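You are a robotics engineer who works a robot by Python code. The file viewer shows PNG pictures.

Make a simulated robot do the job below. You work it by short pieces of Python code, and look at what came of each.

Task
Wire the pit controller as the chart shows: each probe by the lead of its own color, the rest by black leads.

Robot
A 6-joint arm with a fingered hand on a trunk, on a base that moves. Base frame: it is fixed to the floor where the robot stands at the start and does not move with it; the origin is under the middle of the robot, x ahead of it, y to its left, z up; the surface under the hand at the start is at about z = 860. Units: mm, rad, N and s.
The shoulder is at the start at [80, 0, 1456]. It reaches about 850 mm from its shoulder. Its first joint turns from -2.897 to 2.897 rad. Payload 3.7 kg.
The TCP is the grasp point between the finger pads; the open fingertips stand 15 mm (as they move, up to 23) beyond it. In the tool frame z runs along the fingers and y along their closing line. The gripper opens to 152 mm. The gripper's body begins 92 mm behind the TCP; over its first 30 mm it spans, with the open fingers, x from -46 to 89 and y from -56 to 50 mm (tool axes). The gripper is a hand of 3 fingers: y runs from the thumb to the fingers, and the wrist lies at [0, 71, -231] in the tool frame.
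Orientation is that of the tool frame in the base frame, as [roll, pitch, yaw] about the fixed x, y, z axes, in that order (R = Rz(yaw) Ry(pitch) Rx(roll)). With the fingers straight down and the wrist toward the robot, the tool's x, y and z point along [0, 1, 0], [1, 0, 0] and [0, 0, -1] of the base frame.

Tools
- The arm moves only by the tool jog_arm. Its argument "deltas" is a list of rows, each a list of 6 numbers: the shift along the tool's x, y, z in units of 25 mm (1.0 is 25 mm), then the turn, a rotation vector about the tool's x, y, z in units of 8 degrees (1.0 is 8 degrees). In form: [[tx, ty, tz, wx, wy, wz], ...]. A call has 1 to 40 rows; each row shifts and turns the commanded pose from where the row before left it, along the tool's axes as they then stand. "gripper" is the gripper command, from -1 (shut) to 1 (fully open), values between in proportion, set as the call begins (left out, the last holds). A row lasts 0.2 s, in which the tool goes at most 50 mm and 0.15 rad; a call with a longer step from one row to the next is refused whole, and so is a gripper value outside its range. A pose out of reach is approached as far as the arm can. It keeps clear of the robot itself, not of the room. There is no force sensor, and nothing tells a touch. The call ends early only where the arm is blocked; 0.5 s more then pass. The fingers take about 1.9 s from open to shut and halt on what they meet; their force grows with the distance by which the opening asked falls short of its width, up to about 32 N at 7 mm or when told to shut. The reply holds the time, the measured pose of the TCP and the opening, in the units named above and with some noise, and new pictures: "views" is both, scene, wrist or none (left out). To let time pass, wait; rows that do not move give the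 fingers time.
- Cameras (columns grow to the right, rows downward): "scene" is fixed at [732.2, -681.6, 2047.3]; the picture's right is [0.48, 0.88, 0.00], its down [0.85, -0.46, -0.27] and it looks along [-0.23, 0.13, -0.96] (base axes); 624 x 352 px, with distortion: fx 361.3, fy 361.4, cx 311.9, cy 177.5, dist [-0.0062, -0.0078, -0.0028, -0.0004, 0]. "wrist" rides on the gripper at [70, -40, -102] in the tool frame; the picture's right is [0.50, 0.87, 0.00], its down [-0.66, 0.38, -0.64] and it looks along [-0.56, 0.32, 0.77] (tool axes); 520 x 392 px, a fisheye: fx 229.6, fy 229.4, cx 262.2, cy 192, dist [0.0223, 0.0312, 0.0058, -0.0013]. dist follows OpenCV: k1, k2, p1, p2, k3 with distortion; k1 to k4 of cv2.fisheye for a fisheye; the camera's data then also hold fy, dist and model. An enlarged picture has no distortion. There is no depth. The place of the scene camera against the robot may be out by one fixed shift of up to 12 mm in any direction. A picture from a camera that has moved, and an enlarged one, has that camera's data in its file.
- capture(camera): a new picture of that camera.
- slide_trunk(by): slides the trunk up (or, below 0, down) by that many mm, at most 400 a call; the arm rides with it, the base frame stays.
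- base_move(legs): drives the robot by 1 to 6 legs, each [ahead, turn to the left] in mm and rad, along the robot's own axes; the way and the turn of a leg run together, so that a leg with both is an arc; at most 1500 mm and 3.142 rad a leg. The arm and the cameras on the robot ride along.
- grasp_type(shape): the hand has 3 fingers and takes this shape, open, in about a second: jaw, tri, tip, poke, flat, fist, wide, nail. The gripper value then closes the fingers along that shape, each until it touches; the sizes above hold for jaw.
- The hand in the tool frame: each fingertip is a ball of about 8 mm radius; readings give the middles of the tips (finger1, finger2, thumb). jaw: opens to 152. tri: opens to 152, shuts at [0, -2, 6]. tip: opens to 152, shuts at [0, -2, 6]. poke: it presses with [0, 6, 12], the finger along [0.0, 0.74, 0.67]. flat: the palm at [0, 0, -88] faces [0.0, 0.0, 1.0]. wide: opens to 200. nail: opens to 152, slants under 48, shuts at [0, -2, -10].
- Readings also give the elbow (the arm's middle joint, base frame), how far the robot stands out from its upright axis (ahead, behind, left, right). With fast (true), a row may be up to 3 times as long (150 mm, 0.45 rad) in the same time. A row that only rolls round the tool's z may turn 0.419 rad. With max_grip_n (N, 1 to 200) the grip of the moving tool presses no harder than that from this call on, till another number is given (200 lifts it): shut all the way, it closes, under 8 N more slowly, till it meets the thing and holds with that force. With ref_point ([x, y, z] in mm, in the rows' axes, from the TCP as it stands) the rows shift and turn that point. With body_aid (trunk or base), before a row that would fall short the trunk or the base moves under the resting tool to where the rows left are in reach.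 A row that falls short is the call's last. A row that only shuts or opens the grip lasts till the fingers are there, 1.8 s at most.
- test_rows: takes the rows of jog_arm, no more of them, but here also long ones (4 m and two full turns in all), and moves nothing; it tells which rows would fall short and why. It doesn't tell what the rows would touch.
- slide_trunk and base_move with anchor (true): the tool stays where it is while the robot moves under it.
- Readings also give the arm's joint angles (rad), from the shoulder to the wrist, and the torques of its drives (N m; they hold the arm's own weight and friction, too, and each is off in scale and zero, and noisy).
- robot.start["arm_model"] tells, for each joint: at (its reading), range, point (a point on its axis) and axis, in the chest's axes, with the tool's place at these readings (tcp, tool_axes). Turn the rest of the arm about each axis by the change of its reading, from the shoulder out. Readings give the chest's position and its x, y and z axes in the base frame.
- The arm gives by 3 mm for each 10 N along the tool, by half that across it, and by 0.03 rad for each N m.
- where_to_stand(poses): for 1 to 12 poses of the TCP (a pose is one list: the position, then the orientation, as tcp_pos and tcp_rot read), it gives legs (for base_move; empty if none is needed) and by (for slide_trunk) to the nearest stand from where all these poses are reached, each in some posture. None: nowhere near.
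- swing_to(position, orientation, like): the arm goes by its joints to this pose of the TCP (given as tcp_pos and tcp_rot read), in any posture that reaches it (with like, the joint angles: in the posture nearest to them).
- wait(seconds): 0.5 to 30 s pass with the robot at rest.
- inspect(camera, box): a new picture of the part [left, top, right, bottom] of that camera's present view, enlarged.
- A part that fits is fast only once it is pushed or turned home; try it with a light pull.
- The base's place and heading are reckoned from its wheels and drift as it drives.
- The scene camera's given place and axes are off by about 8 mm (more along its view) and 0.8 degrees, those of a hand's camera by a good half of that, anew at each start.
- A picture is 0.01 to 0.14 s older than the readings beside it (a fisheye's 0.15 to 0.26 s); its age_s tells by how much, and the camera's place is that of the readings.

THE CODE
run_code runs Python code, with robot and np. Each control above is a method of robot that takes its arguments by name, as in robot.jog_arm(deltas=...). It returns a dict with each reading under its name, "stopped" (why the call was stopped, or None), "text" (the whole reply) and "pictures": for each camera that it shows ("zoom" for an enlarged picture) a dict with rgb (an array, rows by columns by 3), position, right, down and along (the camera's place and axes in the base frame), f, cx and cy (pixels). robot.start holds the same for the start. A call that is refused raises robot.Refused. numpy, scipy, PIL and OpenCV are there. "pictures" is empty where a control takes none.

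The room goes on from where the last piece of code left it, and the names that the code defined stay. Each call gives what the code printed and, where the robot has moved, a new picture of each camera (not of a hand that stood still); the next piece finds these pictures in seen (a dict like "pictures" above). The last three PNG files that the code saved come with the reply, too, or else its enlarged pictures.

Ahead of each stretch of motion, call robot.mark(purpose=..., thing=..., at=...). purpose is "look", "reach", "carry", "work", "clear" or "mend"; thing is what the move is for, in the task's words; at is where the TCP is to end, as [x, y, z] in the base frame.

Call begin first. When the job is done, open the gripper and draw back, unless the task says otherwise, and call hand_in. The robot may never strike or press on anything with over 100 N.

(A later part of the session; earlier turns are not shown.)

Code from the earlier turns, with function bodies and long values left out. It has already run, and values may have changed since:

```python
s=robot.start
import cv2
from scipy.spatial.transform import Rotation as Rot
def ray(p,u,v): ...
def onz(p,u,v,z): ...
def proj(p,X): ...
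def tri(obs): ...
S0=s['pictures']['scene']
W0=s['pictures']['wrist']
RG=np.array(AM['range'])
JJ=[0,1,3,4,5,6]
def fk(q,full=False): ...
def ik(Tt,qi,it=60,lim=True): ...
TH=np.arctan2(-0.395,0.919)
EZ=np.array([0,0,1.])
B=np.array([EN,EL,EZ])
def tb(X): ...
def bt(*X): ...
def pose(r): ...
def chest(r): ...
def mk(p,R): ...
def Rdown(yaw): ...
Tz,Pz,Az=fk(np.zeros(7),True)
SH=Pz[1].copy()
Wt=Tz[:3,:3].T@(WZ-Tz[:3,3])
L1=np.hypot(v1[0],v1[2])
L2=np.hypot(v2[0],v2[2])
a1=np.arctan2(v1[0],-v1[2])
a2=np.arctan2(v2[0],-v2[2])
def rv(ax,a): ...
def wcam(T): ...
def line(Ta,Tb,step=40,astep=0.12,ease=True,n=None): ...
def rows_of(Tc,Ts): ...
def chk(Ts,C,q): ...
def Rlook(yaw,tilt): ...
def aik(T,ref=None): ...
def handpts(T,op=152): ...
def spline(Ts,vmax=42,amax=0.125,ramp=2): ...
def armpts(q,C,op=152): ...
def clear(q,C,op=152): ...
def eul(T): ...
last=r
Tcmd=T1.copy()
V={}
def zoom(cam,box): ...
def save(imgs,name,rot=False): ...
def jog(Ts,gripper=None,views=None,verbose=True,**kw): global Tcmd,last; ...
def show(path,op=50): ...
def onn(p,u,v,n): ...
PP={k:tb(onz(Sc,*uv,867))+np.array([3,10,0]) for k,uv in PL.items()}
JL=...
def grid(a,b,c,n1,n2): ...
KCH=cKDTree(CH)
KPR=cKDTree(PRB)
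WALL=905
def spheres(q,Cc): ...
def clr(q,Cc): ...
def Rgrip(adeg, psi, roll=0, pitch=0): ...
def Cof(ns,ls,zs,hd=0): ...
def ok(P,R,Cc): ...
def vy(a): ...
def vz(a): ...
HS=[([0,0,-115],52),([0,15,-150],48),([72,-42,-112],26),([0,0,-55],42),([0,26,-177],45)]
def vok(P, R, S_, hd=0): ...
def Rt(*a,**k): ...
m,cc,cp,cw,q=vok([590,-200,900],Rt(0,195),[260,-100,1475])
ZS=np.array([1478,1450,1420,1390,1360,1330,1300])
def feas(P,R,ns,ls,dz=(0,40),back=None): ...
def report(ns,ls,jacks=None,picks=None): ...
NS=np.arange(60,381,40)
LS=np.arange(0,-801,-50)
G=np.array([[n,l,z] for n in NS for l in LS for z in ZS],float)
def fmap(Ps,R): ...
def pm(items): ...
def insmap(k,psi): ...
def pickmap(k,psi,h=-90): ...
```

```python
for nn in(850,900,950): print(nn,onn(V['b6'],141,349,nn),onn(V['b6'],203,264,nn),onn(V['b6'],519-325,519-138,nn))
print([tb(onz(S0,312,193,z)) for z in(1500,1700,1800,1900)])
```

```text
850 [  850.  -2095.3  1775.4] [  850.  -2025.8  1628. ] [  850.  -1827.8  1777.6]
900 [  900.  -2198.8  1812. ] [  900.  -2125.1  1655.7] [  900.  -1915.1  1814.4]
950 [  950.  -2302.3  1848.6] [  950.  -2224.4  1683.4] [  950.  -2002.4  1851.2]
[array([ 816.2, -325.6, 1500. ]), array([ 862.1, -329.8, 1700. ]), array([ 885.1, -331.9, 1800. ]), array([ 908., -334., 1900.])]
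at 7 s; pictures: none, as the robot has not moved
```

```python
ZS=np.array([1478,1460,1440,1420,1400,1380,1360,1340,1320,1300,1270])
def report(ns,ls,jacks=None,picks=None):
    print('shoulder',ns,ls)
    for k,l in JL.items():
        if jacks and k not in jacks: continue
        o=[]
        for nm,psi in(('A',195),('B',105),('C',315),('c',345)):
            for roll in(0,-10,10,-20,20,-30,30,-45,45):
                g=feas((590,l,900),Rt(0,psi,roll),ns,ls,back=1)
                if g.any(): o.append('%s r%d z%d-%d'%(nm,roll,ZS[g].min(),ZS[g].max()));break
        print('  ins',k,o)
    for k,P in PP.items():
        if picks and k not in picks: continue
        o=[];h=90 if k[-1]=='L' else -90
        for nm,psi in(('A',195),('B',105),('C',315),('c',345)):
            for roll in(0,-8,8,-14,14):
                g=feas(P+[0,0,10],Rt(h,psi,roll),ns,ls)
                if g.any(): o.append('%s r%d z%d-%d'%(nm,roll,ZS[g].min(),ZS[g].max()));break
        print('  pick',k,o)
report(345,-260)
report(345,-210)
V['b8']=zoom('wrist',[130,20,260,130]);V['b9']=zoom('wrist',[400,0,520,70]);save([V['b8'],V['b9']],'a.png',rot=True)
```

```text
shoulder 345 -260
  ins Abox ['A r20 z1400-1440', 'B r20 z1400-1420', 'C r0 z1270-1478', 'c r0 z1380-1478']
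  ins Pbox ['A r10 z1478-1478', 'B r10 z1478-1478', 'C r0 z1270-1478', 'c r0 z1270-1478']
  ins red ['A r20 z1478-1478', 'B r45 z1460-1478', 'C r-30 z1440-1478', 'c r-10 z1300-1478']
  ins yellow ['A r20 z1478-1478', 'C r30 z1400-1478', 'c r-30 z1360-1478']
  ins green ['A r20 z1478-1478', 'C r20 z1420-1478', 'c r30 z1270-1478']
  ins A ['A r10 z1478-1478', 'C r0 z1360-1478', 'c r0 z1320-1478']
  ins P ['A r10 z1460-1478', 'C r0 z1360-1478', 'c r0 z1320-1478']
  ins j1 ['A r0 z1478-1478', 'C r0 z1360-1478', 'c r0 z1360-1478']
  ins j2 ['A r0 z1460-1478', 'C r0 z1360-1478', 'c r0 z1380-1478']
  ins j3 ['A r0 z1420-1478', 'C r0 z1360-1478', 'c r0 z1420-1478']
  ins j4 ['A r0 z1380-1478', 'C r0 z1340-1478', 'c r0 z1460-1478']
  ins j5 ['A r0 z1340-1478', 'C r-10 z1360-1478', 'c r-10 z1440-1478']
  ins j6 ['A r0 z1320-1478', 'C r-20 z1340-1478', 'c r-20 z1440-1478']
  ins D ['A r0 z1320-1478', 'C r-30 z1340-1478', 'c r-30 z1420-1478']
  ins F ['A r0 z1300-1478', 'C r-30 z1340-1360', 'c r-45 z1360-1478']
  ins blue ['A r0 z1300-1300', 'B r-30 z1478-1478', 'C r-45 z1300-1340', 'c r-45 z1360-1400']
  ins orange ['A r-10 z1300-1340', 'B r-45 z1400-1478', 'c r-45 z1360-1360']
  ins white ['A r-20 z1270-1360', 'B r10 z1478-1478']
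  ins Dbox ['A r-45 z1270-1340', 'B r0 z1420-1440', 'c r-10 z1460-1460']
  ins Fbox ['A r0 z1460-1460', 'B r-10 z1340-1360', 'C r-30 z1478-1478']
  pick yellowR []
  pick yellowL ['A r0 z1270-1478', 'C r0 z1270-1478', 'c r0 z1320-1440']
  pick greenR []
  pick greenL ['A r0 z1320-1478', 'C r0 z1340-1478', 'c r0 z1460-1478']
  pick b1R []
  pick b1L ['A r0 z1400-1478', 'B r0 z1460-1478']
  pick b2R ['C r0 z1380-1478', 'c r0 z1440-1478']
  pick b2L ['A r0 z1270-1478', 'C r0 z1270-1460', 'c r0 z1320-1400']
  pick blueR ['A r0 z1478-1478']
  pick blueL ['A r0 z1320-1478', 'C r0 z1478-1478']
  pick orangeR ['A r0 z1360-1400', 'C r-14 z1478-1478', 'c r-8 z1478-1478']
  pick orangeL ['A r0 z1400-1478', 'B r0 z1478-1478', 'C r-14 z1460-1478']
  pick whiteR ['B r0 z1478-1478', 'C r0 z1270-1478', 'c r14 z1478-1478']
  pick whiteL ['A r0 z1270-1420', 'C r0 z1270-1270', 'c r-14 z1300-1300']
  pick b3R ['A r14 z1340-1340', 'C r-8 z1420-1420', 'c r0 z1360-1440']
  pick b3L ['A r0 z1360-1478', 'B r0 z1380-1440', 'C r0 z1400-1420', 'c r-8 z1440-1440']
  pick redR ['B r8 z1400-1400', 'C r0 z1270-1478', 'c r14 z1478-1478']
  pick redL ['A r0 z1270-1360', 'C r-14 z1270-1320']
  pick b4R ['c r8 z1270-1300']
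  pick b4L ['B r-8 z1270-1420', 'C r-14 z1360-1420']
shoulder 345 -210
  ins Abox ['A r10 z1460-1460', 'B r10 z1440-1440', 'C r0 z1270-1478', 'c r0 z1300-1478']
  ins Pbox ['A r20 z1460-1478', 'B r30 z1478-1478', 'C r0 z1380-1478', 'c r0 z1270-1478']
  ins red ['A r20 z1478-1478', 'C r-45 z1478-1478', 'c r-10 z1320-1478']
  ins yellow ['A r20 z1460-1478', 'C r30 z1320-1478', 'c r-30 z1360-1478']
  ins green ['A r20 z1460-1478', 'C r10 z1380-1478', 'c r30 z1270-1478']
  ins A ['A r10 z1460-1478', 'C r0 z1360-1478', 'c r0 z1340-1478']
  ins P ['A r0 z1478-1478', 'C r0 z1360-1478', 'c r0 z1360-1478']
  ins j1 ['A r0 z1440-1478', 'C r0 z1360-1478', 'c r0 z1400-1478']
  ins j2 ['A r0 z1400-1478', 'C r0 z1360-1478', 'c r0 z1420-1478']
  ins j3 ['A r0 z1360-1478', 'C r0 z1360-1478', 'c r0 z1460-1478']
  ins j4 ['A r0 z1340-1478', 'C r0 z1380-1478', 'c r-10 z1460-1478']
  ins j5 ['A r0 z1320-1478', 'C r0 z1400-1478', 'c r-10 z1478-1478']
  ins j6 ['A r0 z1300-1478', 'C r-10 z1400-1478', 'c r-20 z1460-1478']
  ins D ['A r0 z1300-1478', 'C r-20 z1380-1478', 'c r-20 z1460-1478']
  ins F ['A r0 z1300-1478', 'C r-30 z1340-1478', 'c r-20 z1478-1478']
  ins blue ['A r0 z1270-1380', 'B r-10 z1460-1478', 'C r-30 z1340-1340', 'c r-45 z1360-1478']
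  ins orange ['A r0 z1270-1360', 'B r10 z1460-1478', 'c r-45 z1360-1420']
  ins white ['A r-10 z1270-1360', 'B r0 z1478-1478']
  ins Dbox ['A r-30 z1270-1360', 'B r0 z1340-1340', 'C r-20 z1478-1478']
  ins Fbox ['A r-45 z1270-1270']
  pick yellowR []
  pick yellowL ['A r0 z1270-1478', 'C r0 z1270-1478', 'c r0 z1360-1478']
  pick greenR []
  pick greenL ['A r0 z1320-1478', 'C r0 z1380-1478', 'c r0 z1478-1478']
  pick b1R []
  pick b1L ['A r0 z1400-1478', 'B r0 z1380-1478']
  pick b2R ['C r0 z1360-1478', 'c r0 z1360-1478']
  pick b2L ['A r0 z1270-1478', 'C r0 z1270-1478', 'c r0 z1380-1460']
  pick blueR ['A r0 z1420-1440']
  pick blueL ['A r0 z1340-1478', 'C r-8 z1478-1478']
  pick orangeR ['A r0 z1300-1300', 'C r8 z1478-1478']
  pick orangeL ['B r0 z1460-1478']
  pick whiteR ['A r8 z1478-1478', 'B r0 z1460-1460', 'C r0 z1270-1478', 'c r0 z1380-1478']
  pick whiteL ['A r0 z1270-1460', 'B r-14 z1340-1360', 'C r0 z1270-1360', 'c r-14 z1360-1380']
  pick b3R ['c r0 z1270-1380']
  pick b3L ['A r-14 z1460-1478', 'B r0 z1380-1478', 'C r0 z1440-1440', 'c r-14 z1460-1478']
  pick redR ['A r14 z1400-1400', 'B r14 z1380-1400', 'C r0 z1270-1478', 'c r0 z1420-1478']
  pick redL ['A r0 z1270-1420', 'B r-8 z1270-1270', 'C r-8 z1270-1340', 'c r-14 z1320-1320']
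  pick b4R []
  pick b4L ['B r-8 z1270-1460', 'C r-14 z1380-1440']
at 7 s; pictures: a.png
```

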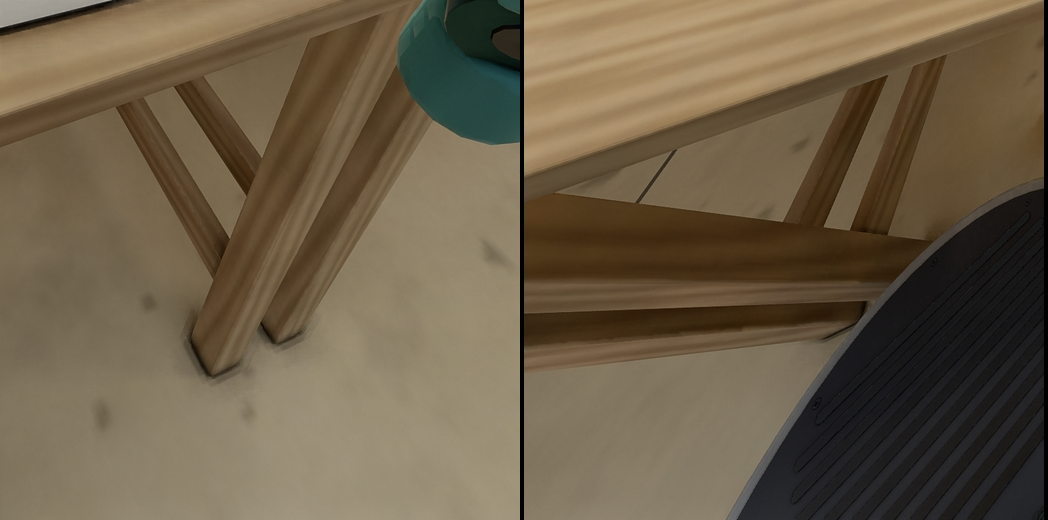

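```python
ZS2=np.arange(1478,1240,-8.)
def best(Ps,Rs_,ns,ls):
    S_=np.c_[np.full(len(ZS2),ns),np.full(len(ZS2),ls),ZS2];bb=(-99,None,None)
    for tag,R in Rs_:
        sc=np.full(len(ZS2),999.)
        for P in Ps:
            m,cc,cp,cw,q=vok(P,R,S_);sc=np.minimum(sc,np.where((m>0.04)&(cp>3)&(cw>5),cc,-99))
        i=sc.argmax()
        if sc[i]>bb[0]+8: bb=(sc[i],tag,ZS2[i])
    return '%4d %5s %4d'%bb if bb[1] else '       -       '
LSS=(-150,-200,-250,-300,-350,-400)
print('                 '+' | '.join('%15d'%l for l in LSS))
for k in('orangeR','blueR','b1R','greenR','b2R','yellowR','whiteR','redR','b3R','b4R'):
    for nm,pss in(('A',(195,225)),('B',(105,75)),('C',(315,345))):
        Rs_=[('%d/%d'%(p,r),Rt(-90,p,r)) for r in(0,-8,8) for p in pss]
        o=[best([PP[k]+[0,0,10],PP[k]+[0,0,45]],Rs_,345,l) for l in LSS]
        if any('/' in x for x in o): print('pick %-8s %s  '%(k,nm)+' | '.join(o))
for k in('j5','j6','D','F','blue','orange','white','Dbox','Fbox'):
    for nm,pss in(('A',(195,225)),('B',(105,75)),('C',(315,345))):
        Rs_=[('%d/%d'%(p,r),Rt(0,p,r)) for r in(0,-10,10) for p in pss]
        o=[best([(590,JL[k],900),(560,JL[k],910)],Rs_,345,l) for l in LSS]
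        if any('/' in x for x in o): print('ins  %-8s %s  '%(k,nm)+' | '.join(o))
```

```text
-150 |            -200 |            -250 |            -300 |            -350 |            -400
pick orangeR  A    15 225/0 1270 |   38 225/-8 1334 |   41 195/0 1390 |   48 195/0 1454 |   54 195/-8 1462 |   35 195/-8 1478
pick orangeR  B         -        |        -        |        -        |        -        |   29  75/0 1478 |        -       
pick orangeR  C    -2 315/-8 1358 |    8 315/0 1454 |   26 345/-8 1478 |  -13 345/-8 1478 |  -39 315/0 1358 |  -34 345/0 1478
pick blueR    A    23 195/0 1342 |   37 195/-8 1382 |   38 195/0 1478 |   34 195/-8 1478 |  -22 195/0 1478 |  -32 225/8 1478
pick blueR    C    17 315/0 1478 |    3 345/-8 1478 |  -26 315/0 1262 |  -35 315/0 1478 |  -34 315/0 1478 |  -35 345/0 1446
pick b1R      A         -        |  -19 225/0 1270 |   -9 195/0 1302 |   16 225/0 1462 |   11 195/0 1470 |   12 195/-8 1478
pick b1R      C         -        |  -35 315/0 1342 |    0 315/-8 1430 |    4 315/-8 1478 |  -13 345/-8 1478 |  -36 315/0 1470
pick greenR   A    17 225/-8 1478 |   17 225/-8 1422 |   10 225/-8 1390 |  -22 225/0 1438 |  -30 225/0 1438 |  -33 225/8 1478
pick greenR   C    -9 315/-8 1270 |   -9 315/-8 1278 |  -11 315/-8 1286 |  -31 315/-8 1334 |  -39 315/0 1478 |  -30 315/-8 1478
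pick b2R      A    81 225/-8 1478 |   67 225/8 1478 |        -        |        -        |        -        |        -       
pick b2R      B         -        |        -        |  -12  75/8 1478 |  -13  75/0 1478 |  -32  75/0 1462 |  -27 105/0 1478
pick b2R      C    46 345/-8 1478 |   79 315/-8 1350 |   57 315/0 1478 |   33 315/0 1478 |    3 315/0 1478 |  -13 315/8 1478
pick yellowR  A    -2 195/0 1478 |   -2 195/0 1478 |   -2 225/0 1478 |        -        |   -2 195/8 1478 |   -2 195/8 1478
pick yellowR  B         -        |        -        |        -        |        -        |        -        |  -19 105/0 1478
pick yellowR  C    -1 345/-8 1478 |   -1 345/-8 1478 |   -1 345/-8 1478 |        -        |  -11 345/-8 1478 |  -26 345/-8 1478
pick whiteR   A   150 225/-8 1398 |  138 225/-8 1430 |  124 225/-8 1446 |   83 225/0 1478 |   32 225/8 1478 |        -       
pick whiteR   B    98 75/-8 1414 |   88 75/-8 1454 |   82 105/0 1478 |   92 105/-8 1462 |   90 105/-8 1478 |   81 105/-8 1478
pick whiteR   C   118 315/0 1254 |   84 315/0 1246 |   49 315/0 1254 |   11 315/0 1382 |   -4 315/-8 1478 |   -5 315/-8 1478
pick redR     A   154 225/8 1374 |  142 225/8 1406 |  133 225/8 1430 |  127 225/8 1446 |  118 225/8 1446 |  119 225/8 1446
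pick redR     B         -        |        -        |  102 105/8 1406 |  106 105/8 1438 |  106 105/8 1462 |  107 105/8 1478
pick redR     C   141 315/-8 1430 |  125 315/-8 1454 |  117 315/-8 1478 |   98 315/-8 1478 |   89 315/-8 1478 |   90 315/-8 1478
pick b3R      A         -        |        -        |   56 225/0 1286 |   80 225/0 1350 |  102 225/0 1398 |  115 195/8 1438
pick b3R      B         -        |        -        |   28  75/8 1278 |   64  75/8 1366 |   83  75/0 1390 |   89  75/0 1438
pick b3R      C    48 345/0 1286 |   59 345/0 1374 |   81 345/-8 1406 |   85 315/-8 1454 |   78 315/-8 1478 |   58 315/-8 1478
pick b4R      C         -        |        -        |   31 345/8 1286 |   77 315/8 1382 |   88 315/8 1430 |   86 315/8 1462
ins  j5       A   103 225/-10 1478 |  103 225/-10 1358 |   82 195/-10 1478 |   36 195/0 1470 |   -1 195/0 1478 |  -20 225/-10 1478
ins  j5       C    45 315/-10 1478 |   40 315/-10 1366 |   31 315/-10 1342 |   10 315/-10 1350 |  -17 315/-10 1438 |  -27 315/0 1446
ins  j6       A    85 195/0 1478 |   85 195/0 1294 |   71 195/-10 1422 |   36 195/-10 1478 |   -8 195/0 1462 |  -31 195/0 1470
ins  j6       C    28 315/-10 1398 |   21 315/-10 1382 |   14 315/-10 1358 |    1 315/-10 1334 |  -28 315/0 1470 |  -26 315/0 1446
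ins  D        A    89 195/-10 1390 |   89 195/-10 1286 |   59 195/-10 1374 |   25 195/-10 1430 |   -8 195/-10 1478 |  -30 195/0 1446
ins  D        C    14 315/-10 1406 |    9 315/-10 1398 |    1 315/-10 1374 |   -9 315/-10 1350 |  -31 315/0 1414 |  -28 315/0 1470
ins  F        A    78 195/-10 1278 |   78 195/-10 1246 |   50 195/-10 1278 |   15 195/-10 1398 |  -25 195/0 1430 |  -29 195/0 1438
ins  F        B    80 105/-10 1478 |        -        |        -        |        -        |        -        |        -       
ins  F        C     3 315/-10 1406 |   -1 315/-10 1406 |   -6 315/-10 1390 |  -27 315/0 1406 |  -32 315/0 1438 |  -30 315/0 1406
ins  blue     A    69 195/-10 1246 |   61 195/-10 1262 |   35 195/-10 1286 |    0 195/-10 1294 |  -31 195/0 1478 |  -29 195/0 1446
ins  blue     B    48 105/-10 1478 |   25 105/-10 1478 |   -1 105/-10 1478 |        -        |        -        |        -       
ins  blue     C    12 345/-10 1478 |        -        |        -        |        -        |  -33 345/-10 1478 |  -37 345/-10 1470
ins  orange   A    59 195/-10 1270 |   48 195/-10 1270 |   23 195/-10 1294 |   -5 195/-10 1310 |  -32 195/0 1430 |  -29 195/0 1478
ins  orange   B    39 105/0 1462 |   39  75/0 1478 |    4 105/10 1478 |        -        |        -        |        -       
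ins  white    A    40 195/-10 1294 |   33 195/-10 1270 |   11 195/-10 1302 |  -15 195/-10 1318 |  -33 195/0 1470 |  -32 195/0 1430
ins  white    B    31 105/-10 1454 |   40 105/0 1478 |   32 105/10 1478 |   -1 105/10 1478 |        -        |        -       
ins  white    C         -        |  -16 315/10 1406 |   17 315/10 1478 |  -21 315/10 1478 |  -37 315/10 1478 |  -43 315/10 1478
ins  Dbox     A     8 195/0 1430 |   12 195/0 1478 |    2 195/10 1478 |  -28 195/10 1478 |  -36 195/0 1246 |  -37 195/0 1246
ins  Dbox     B     8 105/-10 1302 |   18 105/0 1334 |   36 105/-10 1470 |   34 105/0 1478 |   27 105/10 1478 |  -25 105/0 1478
ins  Dbox     C   -39 315/-10 1270 |   -4 315/-10 1406 |   22 315/-10 1478 |   14 315/0 1478 |    8 315/10 1478 |  -26 315/10 1478
ins  Fbox     A   -33 225/-10 1246 |   -1 195/-10 1422 |    9 195/0 1446 |   27 195/10 1470 |   -7 195/10 1478 |  -36 195/0 1302
ins  Fbox     B         -        |        -        |   19 105/-10 1342 |   21 105/0 1366 |   34 105/0 1446 |   34 105/10 1454
ins  Fbox     C         -        |        -        |  -27 315/-10 1334 |   13 315/-10 1438 |   23 345/-10 1462 |   26 345/0 1470
at 7 s; pictures: none, as the robot has not moved
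```

```python
def Tgrip(c,hdeg,psi=195,back=9.,dz=0,roll=0,pitch=0,tipz=0):
    # c: plug body centre (table frame); pair midpoint 'back' mm behind it
    R=Rgrip(hdeg,psi,roll,pitch);a=bt(np.cos(np.radians(hdeg)),np.sin(np.radians(hdeg)),0)
    base=210+120*np.round((psi-210)/120)
    Mt=np.array([8.7*np.cos(np.radians(base)),8.7*np.sin(np.radians(base)),tipz])
    return mk(bt(c)-a*back-R@Mt+EZ*dz,R)
def show(path,Cc=None):
    Cc=chest(last) if Cc is None else Cc
    S_=tb(Cc[:3,:3]@SH+Cc[:3,3]);hd=np.degrees(np.arctan2(Cc[1,0],Cc[0,0])-TH)
    m,cc,cp,cw,q=vok(tb(np.array([T[:3,3] for T in path])),np.array([B@T[:3,:3] for T in path]),S_,hd)
    print('n',len(path),'margin',np.round(m,2).tolist(),'\n chart',cc.round().astype(int).tolist(),'probes',cp.min().round(),'wall',cw.min().round(),'q end',np.round(q[-1],2).tolist())
    return q
print(tb(tri([(V['a3'],1450-1048,181),(V['b4'],1102-1048,205)])[0]),tb(onz(V['a3'],402,181,867)),tb(onz(V['b4'],54,205,867)))
print(tb(onz(V['a3'],361,137,867)),tb(onz(V['a3'],433,222,867)))
Th=Tgrip((345,-318,867),-80,195,dz=75)
Tm=mk(bt(205,-290,1010),Rlook(np.radians(125),np.radians(8)))
Tm2=mk(bt(300,-270,960),Rlook(np.radians(103),np.radians(0)))
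path=spline([Tcmd,Tm,Tm2,Th]);q=show(path)
print(robot.test_rows(deltas=rows_of(Tcmd,path))['text'])
```

```text
[ 340.8 -309.6  871.2] [ 340.3 -309.2  867. ] [ 346.6 -309.8  867. ]
[ 336.1 -334.2  867. ] [ 347.4 -286.8  867. ]
n 12 margin [0.16, 0.16, 0.17, 0.2, 0.23, 0.26, 0.2, 0.13, 0.07, 0.04, 0.05, 0.06] 
 chart [226, 215, 196, 175, 154, 129, 106, 85, 68, 50, 31, 20] probes 324.0 wall 445.0 q end [1.14, 0.48, 0.0, 1.25, -0.69, -1.94, -1.36]
every row is in reach
fingertips at the last pose, as now bent (base frame): [[238.0, -338.0, 936.0], [242.0, -484.0, 936.0], [114.0, -415.0, 936.0]]
at 7 s; pictures: scene, wrist
```

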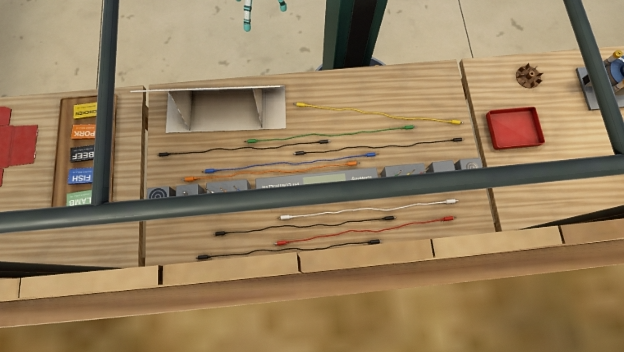

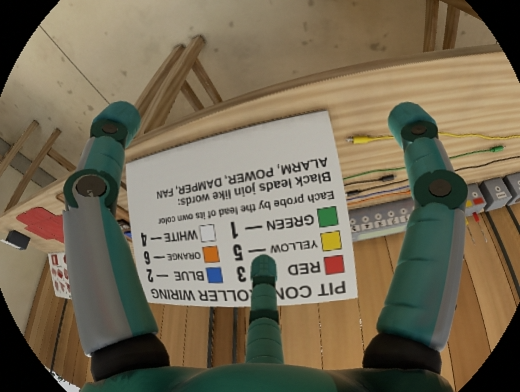

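```python
for psi in(195,210,225):
  for roll in(0,8):
    print(psi,roll);show([Tgrip((342,-310,867),-100,psi,dz=dz,roll=roll) for dz in(75,50,30,10)])
```

```text
195 0
n 4 margin [-0.1, -0.01, 0.06, 0.15] 
 chart [25, 22, 20, 20] probes 298.0 wall 435.0 q end [1.15, 0.59, 0.0, 0.8, -0.52, -1.86, -0.86]
195 8
n 4 margin [-0.07, 0.01, 0.08, 0.16] 
 chart [31, 28, 25, 23] probes 326.0 wall 468.0 q end [1.19, 0.46, 0.0, 1.06, -0.46, -1.85, -0.91]
210 0
n 4 margin [0.0, 0.08, 0.15, 0.22] 
 chart [27, 23, 21, 20] probes 300.0 wall 442.0 q end [1.13, 0.51, 0.0, 0.94, -0.62, -1.79, -1.1]
210 8
n 4 margin [0.05, 0.12, 0.19, 0.26] 
 chart [32, 29, 26, 24] probes 322.0 wall 474.0 q end [1.17, 0.4, 0.0, 1.16, -0.55, -1.75, -1.14]
225 0
n 4 margin [0.13, 0.2, 0.26, 0.33] 
 chart [28, 23, 21, 20] probes 297.0 wall 452.0 q end [1.12, 0.43, 0.0, 1.08, -0.68, -1.68, -1.34]
225 8
n 4 margin [0.18, 0.26, 0.32, 0.38] 
 chart [32, 30, 26, 24] probes 320.0 wall 484.0 q end [1.16, 0.33, 0.0, 1.26, -0.61, -1.62, -1.35]
at 7 s; pictures: none, as the robot has not moved
```

```python
def gv(op): return -1+2*op/152.
Th=Tgrip((342,-310,867),-100,203,dz=45)
Tm=mk(bt(205,-290,1005),Rlook(np.radians(122),np.radians(8)))
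Tm2=mk(bt(300,-272,940),Rlook(np.radians(98),np.radians(0)))
path=spline([Tcmd,Tm,Tm2,Th]);q=show(path)
robot.mark(purpose='reach',thing='yellow lead, first plug',at=[float(x) for x in Tgrip((342,-310,867),-100,195,dz=9)[:3,3]])
jog(path,gripper=gv(38));print(last['fingertips'],last['chest position'])
V['c']=robot.capture(camera='wrist')['pictures']['wrist'];Tc=pose(last)
V['c1']=zoom('wrist',[170,70,360,260]);V['c2']=zoom('scene',[250,30,370,130]);save([V['c1'],V['c2']],'a.png')
```

```text
n 13 margin [0.16, 0.16, 0.17, 0.19, 0.23, 0.25, 0.19, 0.13, 0.08, 0.04, 0.03, 0.04, 0.05] 
 chart [226, 214, 194, 173, 150, 124, 99, 77, 61, 51, 37, 27, 22] probes 313.0 wall 438.0 q end [1.14, 0.52, 0.0, 1.07, -0.6, -1.96, -1.09]
stopped None | tcp(t) [ 346.  -292.   911.1] err(t) [-0.1  0.8 -0.9] roterr deg [ 0.1  0.1 -0. ] open 38.2 t 10.2
[[22.8, 13.0, 6.1], [-23.5, 12.7, 6.6], [0.3, -26.9, 5.9]] [-0.6, 0.5, 1454.4]
at 10 s; pictures: scene, wrist, a.png
```

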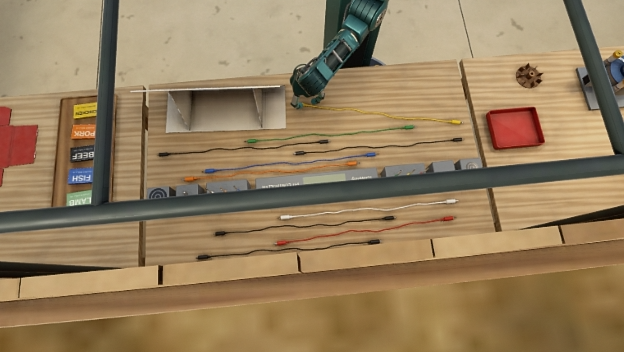

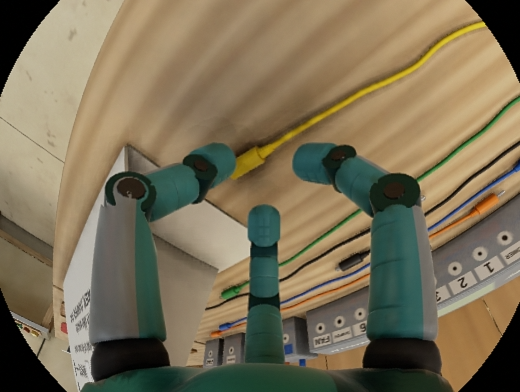

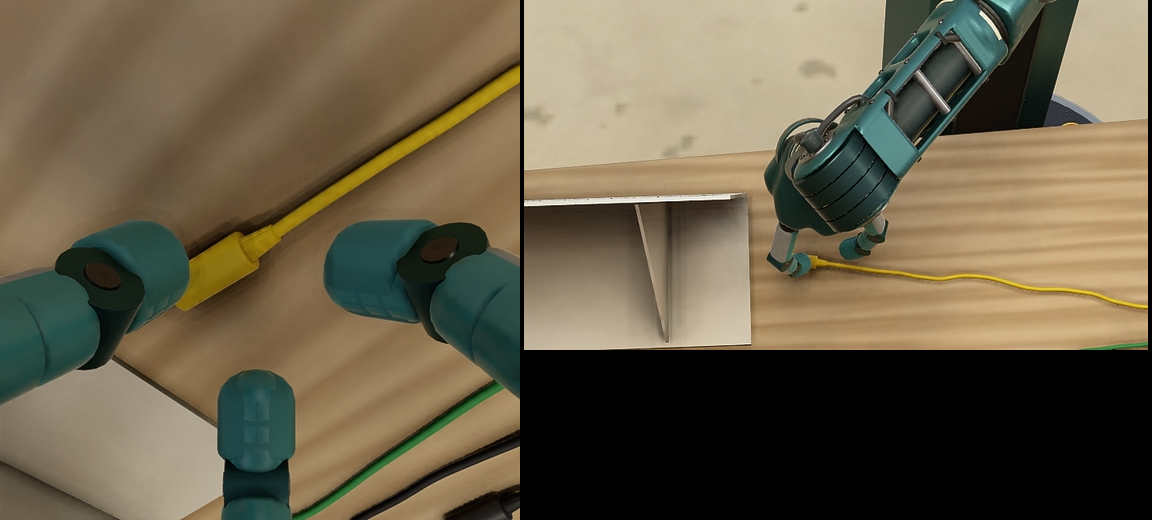

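```python
def toolcam(p,T):
    q=dict(p);R=T[:3,:3];q['position']=R.T@(p['position']-T[:3,3])
    for k in('right','down','along'): q[k]=R.T@p[k]
    return q
def onplane(p,u,v,nrm,d):
    r_=ray(p,u,v);o=p['position'];nrm=np.array(nrm,float);return o+r_*(d-o@nrm)/(r_@nrm)
ct=toolcam(V['c'],Tc);ct1=toolcam(V['c1'],Tc);print(ct['position'])
c0=toolcam(W0,pose(s))
for nm,(p,u,v,d) in dict(PIP=(ct,128,188,10),DIP=(ct1,103,275,9),base=(ct,130,345,12),tipend=(ct1,190,268,0),tiplow=(ct1,140,220,-3),PIPout=(ct,106,185,10),PIPin=(ct,152,195,10),PIPopen=(c0,89,186,10),DIPopen=(c0,110,131,9)).items():
    print('thumb',nm,onplane(p,u,v,[1,0,0],d))
f1=np.array([0.866,0.5,0]);n1=np.array([0.5,-0.866,0])
for nm,(p,u,v,d) in dict(PIP=(ct,396,190,10),DIP=(ct1,440,250,9),tipend=(ct1,324,270,0)).items():
    X=onplane(p,u,v,n1,d);print('f1',nm,round(X@f1,1),round(X[2],1))
print('tips proj',proj(ct1,last['fingertips']).round())
print('f2 width',78*np.linalg.norm(np.array(last['fingertips'][1])-ct['position'])/ct1['f'])
c1=V['c1']
print('plug',[tb(onz(c1,u,v,867)) for u,v in((249,250),(278,233),(239,233),(258,267),(400,152),(519,73))])
V['c3']=zoom('wrist',[60,120,260,392]);V['c4']=zoom('scene',[280,75,335,120]);save([V['c3'],V['c4']],'a.png')
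```

```text
[  70.1  -39.9 -102.3]
thumb PIP [ 10.  -57.2 -48.8]
thumb DIP [  9.  -36.1 -18.8]
thumb base [ 12.  -39.6 -94.3]
thumb tipend [  0.  -17.   10.7]
thumb tiplow [ -3.  -31.6  26.5]
thumb PIPout [ 10.  -64.3 -51.5]
thumb PIPin [ 10.  -48.7 -47.4]
thumb PIPopen [ 10.  -68.2 -56.5]
thumb DIPopen [  9.  -78.3 -25. ]
f1 PIP 57.4 -49.8
f1 DIP 44.9 -17.3
f1 tipend 20.4 7.2
tips proj [[347. 262.]
 [247. 382.]
 [150. 260.]]
f2 width 22.00848531413123
plug [array([ 349.9, -296.7,  867. ]), array([ 352.3, -286.4,  867. ]), array([ 343.7, -294.5,  867. ]), array([ 356.2, -299.3,  867. ]), array([ 359.3, -246.1,  867. ]), array([ 364.8, -213.6,  867. ])]
at 10 s; pictures: a.png
```

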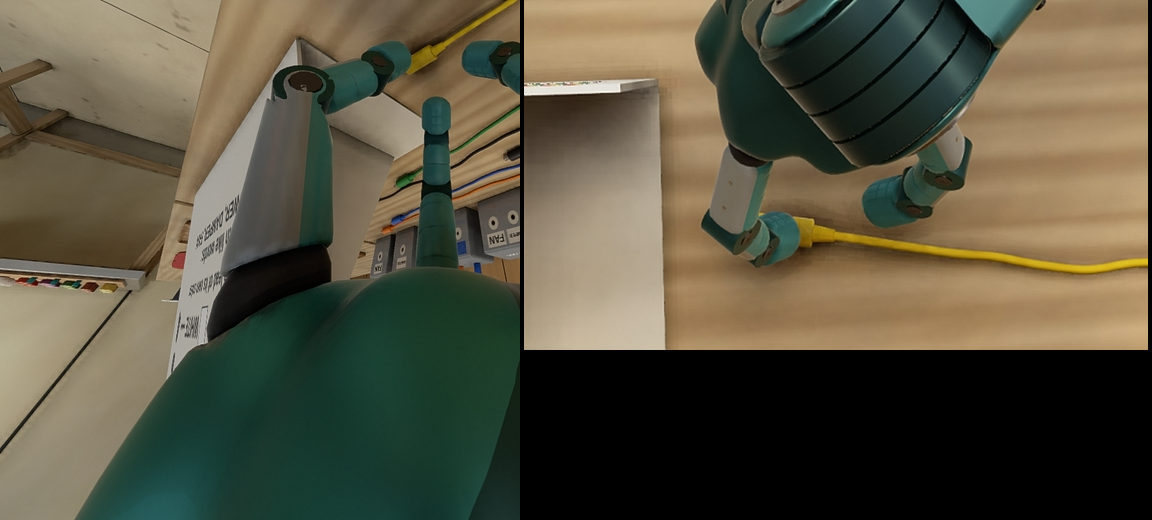

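```python
V['c5']=zoom('wrist',[430,230,520,300]);V['c6']=zoom('wrist',[285,285,375,355]);V['c7']=zoom('wrist',[195,310,250,365])
save([V['c5'],V['c6'],V['c7']],'a.png')
from scipy import ndimage as ndi
def hole(p,u,v,rad=12):
    g=p['rgb'].astype(float).mean(2);u=int(round(u));v=int(round(v))
    y0,x0=max(v-rad,0),max(u-rad,0);w=g[y0:v+rad+1,x0:u+rad+1];ws=ndi.gaussian_filter(w,1.0)
    yy,xx=np.mgrid[:w.shape[0],:w.shape[1]];dd=np.hypot(xx+x0-u,yy+y0-v)
    i=np.unravel_index(np.argmin(np.where(dd<rad*0.6,ws,999)),w.shape);lo=ws[i];hi=np.percentile(ws[np.hypot(xx-i[1],yy-i[0])<rad*0.9],80)
    lab,_=ndi.label(ws<(lo+hi)/2);mk_=ndi.binary_dilation(lab==lab[i],iterations=1)
    wt=np.clip((hi-w)/(hi-lo),0,1)*mk_
    return (wt*xx).sum()/wt.sum()+x0,(wt*yy).sum()/wt.sum()+y0,wt.sum()
for k in('c5','c6','c7'):
    print(k,{j:proj(V[k],bt(622,l,901))[0].round().tolist() for j,l in JL.items() if (0<proj(V[k],bt(622,l,901))[0]).all() and (proj(V[k],bt(622,l,901))[0]<520).all()})
```

```text
c5 {'P': [366.0, 21.0], 'j1': [297.0, 42.0], 'j2': [240.0, 59.0], 'j3': [190.0, 74.0], 'j4': [148.0, 87.0], 'j5': [111.0, 98.0], 'j6': [78.0, 108.0], 'D': [49.0, 117.0], 'F': [23.0, 124.0]}
c6 {'j5': [504.0, 157.0], 'j6': [384.0, 194.0], 'D': [275.0, 227.0], 'F': [180.0, 255.0], 'blue': [8.0, 307.0]}
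c7 {'Dbox': [331.0, 332.0], 'Fbox': [186.0, 375.0]}
at 10 s; pictures: a.png
```

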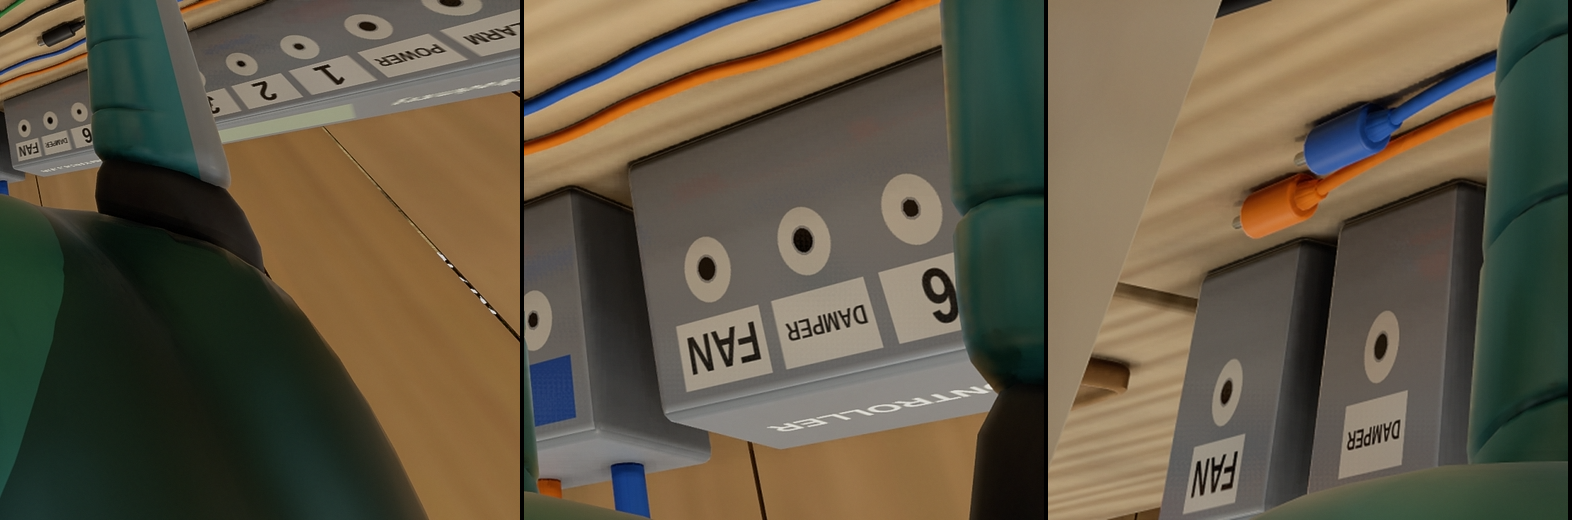

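```python
from scipy.optimize import least_squares
OBS=[]
def addobs(k,d,rad=14):
    for j,(u,v) in d.items():
        x,y,a=hole(V[k],u,v,rad);OBS.append((k,j,x,y))
addobs('a1',dict(j3=(75,189),j2=(175,224),j1=(268,256),P=(353,286),A=(434,314)),16)
addobs('a2',dict(green=(110,187),yellow=(169,207),red=(224,226),Pbox=(330,263),Abox=(428,296)),10)
addobs('a3',dict(orange=(51,384),blue=(116,406),F=(222,442),D=(264,457)),7)
addobs('b2',dict(j5=(99,334),j4=(203,318),j3=(311,302),j2=(423,286)),16)
addobs('b4',dict(red=(320,295),Pbox=(402,283),Abox=(496,269)),7)
addobs('c5',dict(P=(368,26),j1=(299,46),j2=(241,63),j6=(79,112),D=(50,120),F=(24,128)),8)
addobs('c6',dict(j6=(386,207),D=(279,240),F=(183,268)),20)
addobs('c7',dict(Dbox=(333,346),Fbox=(179,392)),16)
V['W0']=W0;addobs('W0',dict(green=(276,94),yellow=(300,80),red=(325,65)),4)
CAL=np.zeros(6)
def cal(p,c=None):
    c=CAL if c is None else c
    q=dict(p);A=np.array([p['right'],p['down'],p['along']]).T
    q['position']=p['position']+A@c[:3];A=A@Rot.from_rotvec(c[3:]).as_matrix()
    q['right'],q['down'],q['along']=A.T;return q
JN=list(JL)
def jackmodel(x):
    # n0,slope,z,l_ctl,pitch,l_pl,l_pr,Abox,Pbox,Dbox,Fbox
    L={}
    for i,k in enumerate(['A','P','j1','j2','j3','j4','j5','j6','D','F']): L[k]=x[3]-i*x[4]
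    for i,k in enumerate(['red','yellow','green']): L[k]=x[5]-i*x[4]
    for i,k in enumerate(['blue','orange','white']): L[k]=x[6]-i*x[4]
    for i,k in enumerate(['Abox','Pbox','Dbox','Fbox']): L[k]=x[7+i]
    return {k:np.array([x[0]+x[1]*(l+280),l,x[2]]) for k,l in L.items()}
def resid(x,pr=False):
    J=jackmodel(x[6:]);o=[]
    for k,j,u,v in OBS:
        p=cal(V[k],x[:6]);X=bt(J[j]);d=X-p['position'];D=np.linalg.norm(d)
        e=(ray(p,u,v)-d/D)*D;o+=list(e/(0.2+D*0.001))
        if pr: print(k,j,np.round(tb(e),2).tolist())
    return np.r_[o,x[:3]/3,x[3:6]/0.006]
x0=np.r_[np.zeros(6),622,0,901,-110,37.5,42,-526,217,133,-692,-776]
sol=least_squares(resid,x0,x_scale='jac');resid(sol.x,True)
print(np.round(sol.x,4).tolist());print(np.round(np.sqrt(np.diag(np.linalg.inv(sol.jac.T@sol.jac))),4).tolist())
```

```text
a1 j3 [-0.1, 0.05, -0.12]
a1 j2 [-0.06, 0.06, -0.06]
a1 j1 [-0.01, 0.17, 0.02]
a1 P [0.04, 0.37, 0.15]
a1 A [0.01, 0.63, 0.29]
a2 green [1.42, -3.17, -0.76]
a2 yellow [0.36, -0.22, 0.21]
a2 red [-0.93, 2.35, 1.41]
a2 Pbox [0.4, 0.11, 0.61]
a2 Abox [0.38, 0.3, 0.96]
a3 orange [-0.95, -0.66, -0.27]
a3 blue [-0.15, 0.6, -0.87]
a3 F [-0.05, 0.83, -0.77]
a3 D [-0.18, 0.55, -0.6]
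b2 j5 [0.32, -2.16, 0.22]
b2 j4 [0.27, -1.61, 0.01]
b2 j3 [0.14, -1.07, -0.23]
b2 j2 [-0.02, -0.54, -0.39]
b4 red [-2.5, 2.42, -1.54]
b4 Pbox [-1.0, -0.23, -2.68]
b4 Abox [-0.87, -0.58, -3.27]
c5 P [0.34, -0.07, 0.98]
c5 j1 [0.28, -0.23, 0.76]
c5 j2 [0.21, -0.34, 0.62]
c5 j6 [0.04, -0.05, 0.18]
c5 D [0.05, 0.06, 0.04]
c5 F [0.11, 0.23, -0.11]
c6 j6 [0.18, 0.1, 0.42]
c6 D [0.23, 0.23, 0.34]
c6 F [0.29, 0.37, 0.16]
c7 Dbox [-0.18, -0.0, -0.56]
c7 Fbox [-0.25, -0.0, -0.76]
W0 green [-0.86, 0.86, -0.32]
W0 yellow [-0.4, -0.45, -0.11]
W0 red [0.75, -0.25, 0.16]
[-2.1445, -2.7455, -0.4238, -0.0027, 0.0156, -0.0051, 611.4523, -0.0155, 907.7111, -110.7117, 36.3188, 44.7319, -513.1969, 224.2014, 133.4983, -673.536, -760.4537]
[0.4926, 1.816, 1.8169, 0.0012, 0.0013, 0.001, 0.6447, 0.0018, 2.6387, 0.7185, 0.0815, 0.5724, 1.2565, 1.2359, 1.0608, 1.9363, 2.4531]
at 10 s; pictures: none, as the robot has not moved
```

```python
def jackmodel(x):
    L={};dn={}
    for i,k in enumerate(['A','P','j1','j2','j3','j4','j5','j6','D','F']): L[k]=x[3]-i*x[4]
    for i,k in enumerate(['red','yellow','green']): L[k]=x[5]-i*x[11]
    for i,k in enumerate(['blue','orange','white']): L[k]=x[6]-i*x[11]
    for i,k in enumerate(['Abox','Pbox','Dbox','Fbox']): L[k]=x[7+i]
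    return {k:np.array([x[0]+x[1]*(l+280),l,x[2]]) for k,l in L.items()}
x0=np.r_[np.zeros(6),622,0,901,-110,37.5,42,-526,217,133,-692,-776,40]
sol=least_squares(resid,x0,x_scale='jac');resid(sol.x,True)
print(np.round(sol.x,4).tolist());print(np.round(np.sqrt(np.diag(np.linalg.inv(sol.jac.T@sol.jac))),4).tolist())
c=sol.x[:6]
print('bottom',[tb(onz(cal(V['a1'],c),u,v,860)) for u,v in((0,87),(492,268))],[tb(onz(cal(V['b2'],c),u,v,860)) for u,v in((62,249),(519,175))])
for nn in(612,616,620): print([onn(cal(V['c6'],c),u,v,nn) for u,v in((104,159),(416,48),(142,415))])
```

```text
a1 j3 [-0.09, 0.02, -0.11]
a1 j2 [-0.06, 0.06, -0.06]
a1 j1 [-0.02, 0.21, 0.01]
a1 P [0.01, 0.45, 0.14]
a1 A [-0.04, 0.75, 0.28]
a2 green [1.09, -2.45, -0.58]
a2 yellow [0.33, -0.29, 0.12]
a2 red [-0.61, 1.61, 1.01]
a2 Pbox [0.37, 0.03, 0.47]
a2 Abox [0.34, 0.23, 0.78]
a3 orange [-0.65, -0.31, -0.37]
a3 blue [-0.26, 0.28, -0.62]
a3 F [-0.03, 0.76, -0.68]
a3 D [-0.16, 0.47, -0.52]
b2 j5 [0.34, -2.2, 0.26]
b2 j4 [0.29, -1.59, 0.05]
b2 j3 [0.14, -0.99, -0.19]
b2 j2 [-0.03, -0.4, -0.34]
b4 red [-2.18, 1.92, -1.65]
b4 Pbox [-1.11, -0.07, -2.61]
b4 Abox [-0.99, -0.44, -3.2]
c5 P [0.31, 0.08, 1.03]
c5 j1 [0.28, -0.13, 0.8]
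c5 j2 [0.22, -0.29, 0.65]
c5 j6 [0.02, -0.13, 0.22]
c5 D [0.01, -0.02, 0.08]
c5 F [0.07, 0.14, -0.07]
c6 j6 [0.16, 0.02, 0.46]
c6 D [0.19, 0.14, 0.38]
c6 F [0.25, 0.29, 0.21]
c7 Dbox [-0.18, -0.0, -0.54]
c7 Fbox [-0.24, -0.0, -0.75]
W0 green [-0.8, 1.91, -0.42]
W0 yellow [-0.37, -0.41, -0.1]
W0 red [0.79, -1.2, 0.04]
[-2.3357, -2.65, -0.6476, -0.0027, 0.0161, -0.0048, 611.065, -0.0147, 908.0829, -110.9746, 36.2491, 45.7077, -512.2464, 224.4485, 133.6045, -672.689, -759.3, 37.3183]
[0.4948, 1.816, 1.8182, 0.0012, 0.0013, 0.001, 0.6526, 0.0019, 2.6409, 0.7216, 0.0835, 0.6315, 1.2798, 1.2395, 1.0621, 1.9448, 2.465, 0.2841]
bottom [array([ 622.7, -297.5,  860. ]), array([618. , -79.2, 860. ])] [array([ 633.1, -334.3,  860. ]), array([ 629.2, -169.9,  860. ])]
[array([ 612. , -459.5,  869.8]), array([ 612. , -338.9,  871.2]), array([ 612. , -460.3,  942.5])]
[array([ 616. , -462.3,  868. ]), array([ 616. , -340.2,  869.4]), array([ 616. , -463.1,  941.6])]
[array([ 620. , -465.1,  866.3]), array([ 620. , -341.5,  867.7]), array([ 620. , -465.9,  940.8])]
at 10 s; pictures: none, as the robot has not moved
```

```python
print([o for o in OBS if o[0]=='W0'])
OBS=[o for o in OBS if o[0]!='W0']
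sol=least_squares(resid,x0,x_scale='jac');resid(sol.x,True)
print(np.round(sol.x,4).tolist());print(np.round(np.sqrt(np.diag(np.linalg.inv(sol.jac.T@sol.jac))),4).tolist())
c=sol.x[:6];nn=sol.x[6]
print([onn(cal(V['c6'],c),u,v,nn) for u,v in((104,159),(416,48),(142,415))],[onn(cal(V['a1'],c),u,v,nn) for u,v in((0,87),(492,268),(480,396))],[onn(cal(V['b2'],c),u,v,nn) for u,v in((62,249),(519,175))])
```

```text
[('W0', 'green', np.float64(275.37934748021144), np.float64(92.50132958371398)), ('W0', 'yellow', np.float64(298.5708576538924), np.float64(77.44892632444001)), ('W0', 'red', np.float64(323.69543751530426), np.float64(62.5638270371593))]
a1 j3 [-0.12, -0.05, -0.14]
a1 j2 [-0.09, -0.11, -0.11]
a1 j1 [-0.05, -0.06, -0.07]
a1 P [0.0, 0.1, 0.03]
a1 A [-0.02, 0.33, 0.12]
a2 green [0.13, -0.16, 0.03]
a2 yellow [0.13, -0.09, 0.08]
a2 red [0.1, 0.07, 0.19]
a2 Pbox [0.25, 0.01, 0.29]
a2 Abox [0.2, 0.2, 0.57]
a3 orange [-0.08, 0.5, -0.76]
a3 blue [-0.64, -0.48, -0.2]
a3 F [0.15, 1.12, -0.79]
a3 D [-0.04, 0.77, -0.6]
b2 j5 [0.3, -2.03, 0.22]
b2 j4 [0.26, -1.53, 0.03]
b2 j3 [0.14, -1.02, -0.19]
b2 j2 [-0.0, -0.52, -0.34]
b4 red [-1.18, 0.42, -1.92]
b4 Pbox [-1.07, -0.02, -2.42]
b4 Abox [-0.93, -0.38, -2.96]
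c5 P [0.2, 0.57, 1.07]
c5 j1 [0.23, 0.26, 0.82]
c5 j2 [0.21, 0.0, 0.66]
c5 j6 [-0.0, -0.19, 0.23]
c5 D [-0.05, -0.15, 0.1]
c5 F [-0.03, -0.03, -0.04]
c6 j6 [0.13, -0.04, 0.47]
c6 D [0.14, 0.01, 0.4]
c6 F [0.15, 0.11, 0.24]
c7 Dbox [-0.18, -0.0, -0.54]
c7 Fbox [-0.24, -0.0, -0.75]
[-4.2656, -0.7896, -2.6152, -0.002, 0.013, -0.0021, 612.7017, -0.0102, 909.456, -113.0768, 36.5183, 46.1886, -515.4534, 223.6089, 132.2807, -679.6365, -767.0095, 40.0662]
[0.8311, 1.9634, 2.0026, 0.0013, 0.0021, 0.0017, 1.6053, 0.0027, 2.9025, 1.1729, 0.2018, 1.2763, 2.7521, 1.4837, 1.3641, 4.3291, 5.1179, 0.466]
[array([ 612.7, -464.4,  870.8]), array([ 612.7, -342.4,  872.5]), array([ 612.7, -465.1,  944.2])] [array([ 612.7, -298. ,  872.5]), array([612.7, -85.2, 868.8]), array([612.7, -87.2, 943.6])] [array([ 612.7, -339.8,  872.2]), array([ 612.7, -179.5,  870.7])]
at 10 s; pictures: none, as the robot has not moved
```

```python
for k in('c','c1','c5','c7'): print(k,np.round(V[k]['position'],2).tolist(),np.round(V[k]['along'],4).tolist())
print(last['tcp_pos'],last['tcp_rot'],np.round(Tcmd[:3,3],1).tolist(),np.round(eul(Tcmd),4).tolist())
for i in range(4):
    r=robot.capture(camera='wrist');p=r['pictures']['wrist'];print(np.round(p['position'],2).tolist(),np.round(p['along'],4).tolist(),p['age_s'],r.get('tcp_pos'),r.get('tcp_rot'),r.get('clock'))
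for i in range(3):
    r=robot.wait(seconds=0.5);print(r['tcp_pos'],r['tcp_rot'],r['clock'],r['fingertips'],r['joint angles'])
    p=robot.capture(camera='wrist')['pictures']['wrist'];print(np.round(p['position'],2).tolist(),np.round(p['along'],4).tolist())
```

```text
c [175.9, -329.0, 1013.6] [0.2161, -0.605, -0.7663]
c1 [175.9, -329.0, 1013.6] [0.2161, -0.605, -0.7663]
c5 [175.9, -329.0, 1013.6] [0.2161, -0.605, -0.7663]
c7 [175.9, -329.0, 1013.6] [0.2161, -0.605, -0.7663]
[202.6, -404.9, 911.1] [-3.141, -0.002, 1.391] [202.3, -405.7, 912.0] [3.1416, 0.0, 1.3917]
[175.9, -329.0, 1013.6] [0.2161, -0.605, -0.7663] 0.193 None None None
[175.9, -329.0, 1013.6] [0.2161, -0.605, -0.7663] 0.193 None None None
[175.9, -329.0, 1013.6] [0.2161, -0.605, -0.7663] 0.193 None None None
[175.9, -329.0, 1013.6] [0.2161, -0.605, -0.7663] 0.193 None None None
[202.7, -405.1, 911.2] [-3.14, 0.001, 1.393] 10.7 [[22.8, 13.0, 6.1], [-23.5, 12.7, 6.6], [0.3, -26.9, 5.9]] [1.14, 0.511, 0.0, 1.072, -0.607, -1.96, -1.087]
[175.9, -329.2, 1013.6] [0.2171, -0.6052, -0.7659]
[202.7, -405.0, 911.2] [-3.14, 0.001, 1.393] 11.2 [[22.8, 13.0, 6.1], [-23.5, 12.7, 6.6], [0.3, -26.9, 5.9]] [1.14, 0.511, 0.0, 1.072, -0.607, -1.96, -1.087]
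[175.9, -329.1, 1013.6] [0.2173, -0.6052, -0.7659]
[202.7, -405.0, 911.2] [-3.14, 0.001, 1.393] 11.7 [[22.8, 13.0, 6.1], [-23.5, 12.7, 6.6], [0.3, -26.9, 5.9]] [1.14, 0.511, 0.0, 1.072, -0.607, -1.96, -1.087]
[175.9, -329.1, 1013.6] [0.2173, -0.6052, -0.7659]
at 12 s; pictures: scene, wrist
```

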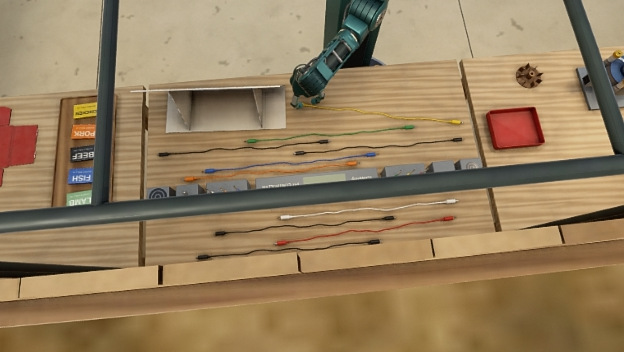

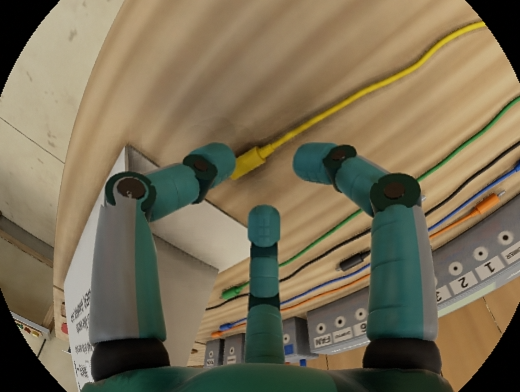

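```python
CAL=sol.x[:6].copy()
def crop(p,u,v,h=40,k=5):
    im=np.pad(p['rgb'],((h,h),(h,h),(0,0)))[int(v):int(v)+2*h,int(u):int(u)+2*h]
    return cv2.resize(im,None,fx=k,fy=k,interpolation=cv2.INTER_CUBIC)
save([crop(V['a3'],410,190,50,4),crop(V['b4'],55,205,50,4),crop(V['c1'],240,255,66,3)],'a.png')
for cc_ in(np.zeros(6),CAL):
    X,e=tri([(cal(V['a3'],cc_),433,222),(cal(V['b4'],cc_),75,204),(cal(V['c1'],cc_),278,233)]);print(tb(X),np.round(e,1))
    X,e=tri([(cal(V['a3'],cc_),312,277),(cal(V['c'],cc_),222,268)]);print('plate corner',tb(X),np.round(e,1))
    X,e=tri([(cal(V['b'],cc_),329,111),(cal(V['c'],cc_),126,146)]);print('chart foot',tb(X),np.round(e,1))
    X,e=tri([(cal(V['a1'],cc_),396,172),(cal(V['c'],cc_),487,204)]);print('orangeL',tb(X),np.round(e,1))
    X,e=tri([(cal(V['a'],cc_),127,94),(cal(V['c'],cc_),350,262),(cal(V['b2'],cc_),98,126)]);print('b2R',tb(X),np.round(e,1))
```

```text
[ 349.4 -286.5  869.9] [2.3 1.7 2.1]
plate corner [ 383.1 -342.2  933.2] [20.9 20.9]
chart foot [ 264.  -360.5  868.8] [0.3 0.3]
orangeL [ 574.7 -151.6  874.4] [1.2 1.2]
b2R [ 525.6 -328.9  869.7] [2.6 1.1 1.9]
[ 347.3 -286.4  871.9] [1.9 1.  1.3]
plate corner [ 384.  -346.2  931.5] [21.9 21.9]
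chart foot [ 261.6 -359.7  870.6] [0.3 0.3]
orangeL [ 570.  -151.1  878.8] [0.3 0.3]
b2R [ 521.5 -326.2  874.1] [0.7 0.7 0.4]
at 12 s; pictures: a.png
```

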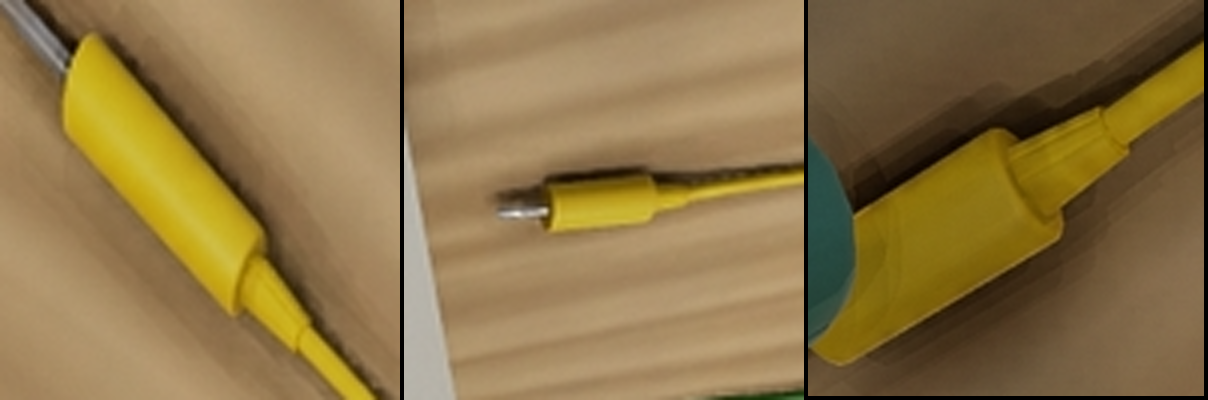

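```python
c1=cal(V['c1']);cv_=lambda x,y:(174+(x-808)/3,189+y/3)
for z in(872,876):
    P_=[tb(onz(c1,*cv_(x,y),z)) for x,y in((855,212),(997,128),(840,364),(1058,238),(1035,185),(1115,131))]
    print(z,np.round(P_,1).tolist());print([np.degrees(np.arctan2(*(P_[i]-P_[i+1])[[1,0]])) for i in(0,2,4)])
    print('cable',[tb(onz(c1,u,v,z-3)) for u,v in((310,212),(350,183),(400,152),(460,112))])
```

```text
872 [[334.7, -310.3, 872.0], [338.8, -293.2, 872.0], [345.9, -326.4, 872.0], [352.0, -298.3, 872.0], [346.0, -295.3, 872.0], [347.5, -285.5, 872.0]]
[np.float64(-103.39898101422436), np.float64(-102.29527550484693), np.float64(-98.87588081127217)]
cable [array([ 351.1, -275. ,  869. ]), array([ 352.8, -261.1,  869. ]), array([ 355.8, -246. ,  869. ]), array([ 358.6, -228.8,  869. ])]
876 [[333.4, -308.1, 876.0], [337.3, -291.6, 876.0], [344.2, -323.8, 876.0], [350.2, -296.5, 876.0], [344.3, -293.6, 876.0], [345.8, -284.0, 876.0]]
[np.float64(-103.39898101422428), np.float64(-102.2952755048469), np.float64(-98.87588081127201)]
cable [array([ 349.4, -273.8,  873. ]), array([ 351. , -260.4,  873. ]), array([ 353.9, -245.6,  873. ]), array([ 356.6, -228.9,  873. ])]
at 12 s; pictures: none, as the robot has not moved
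```

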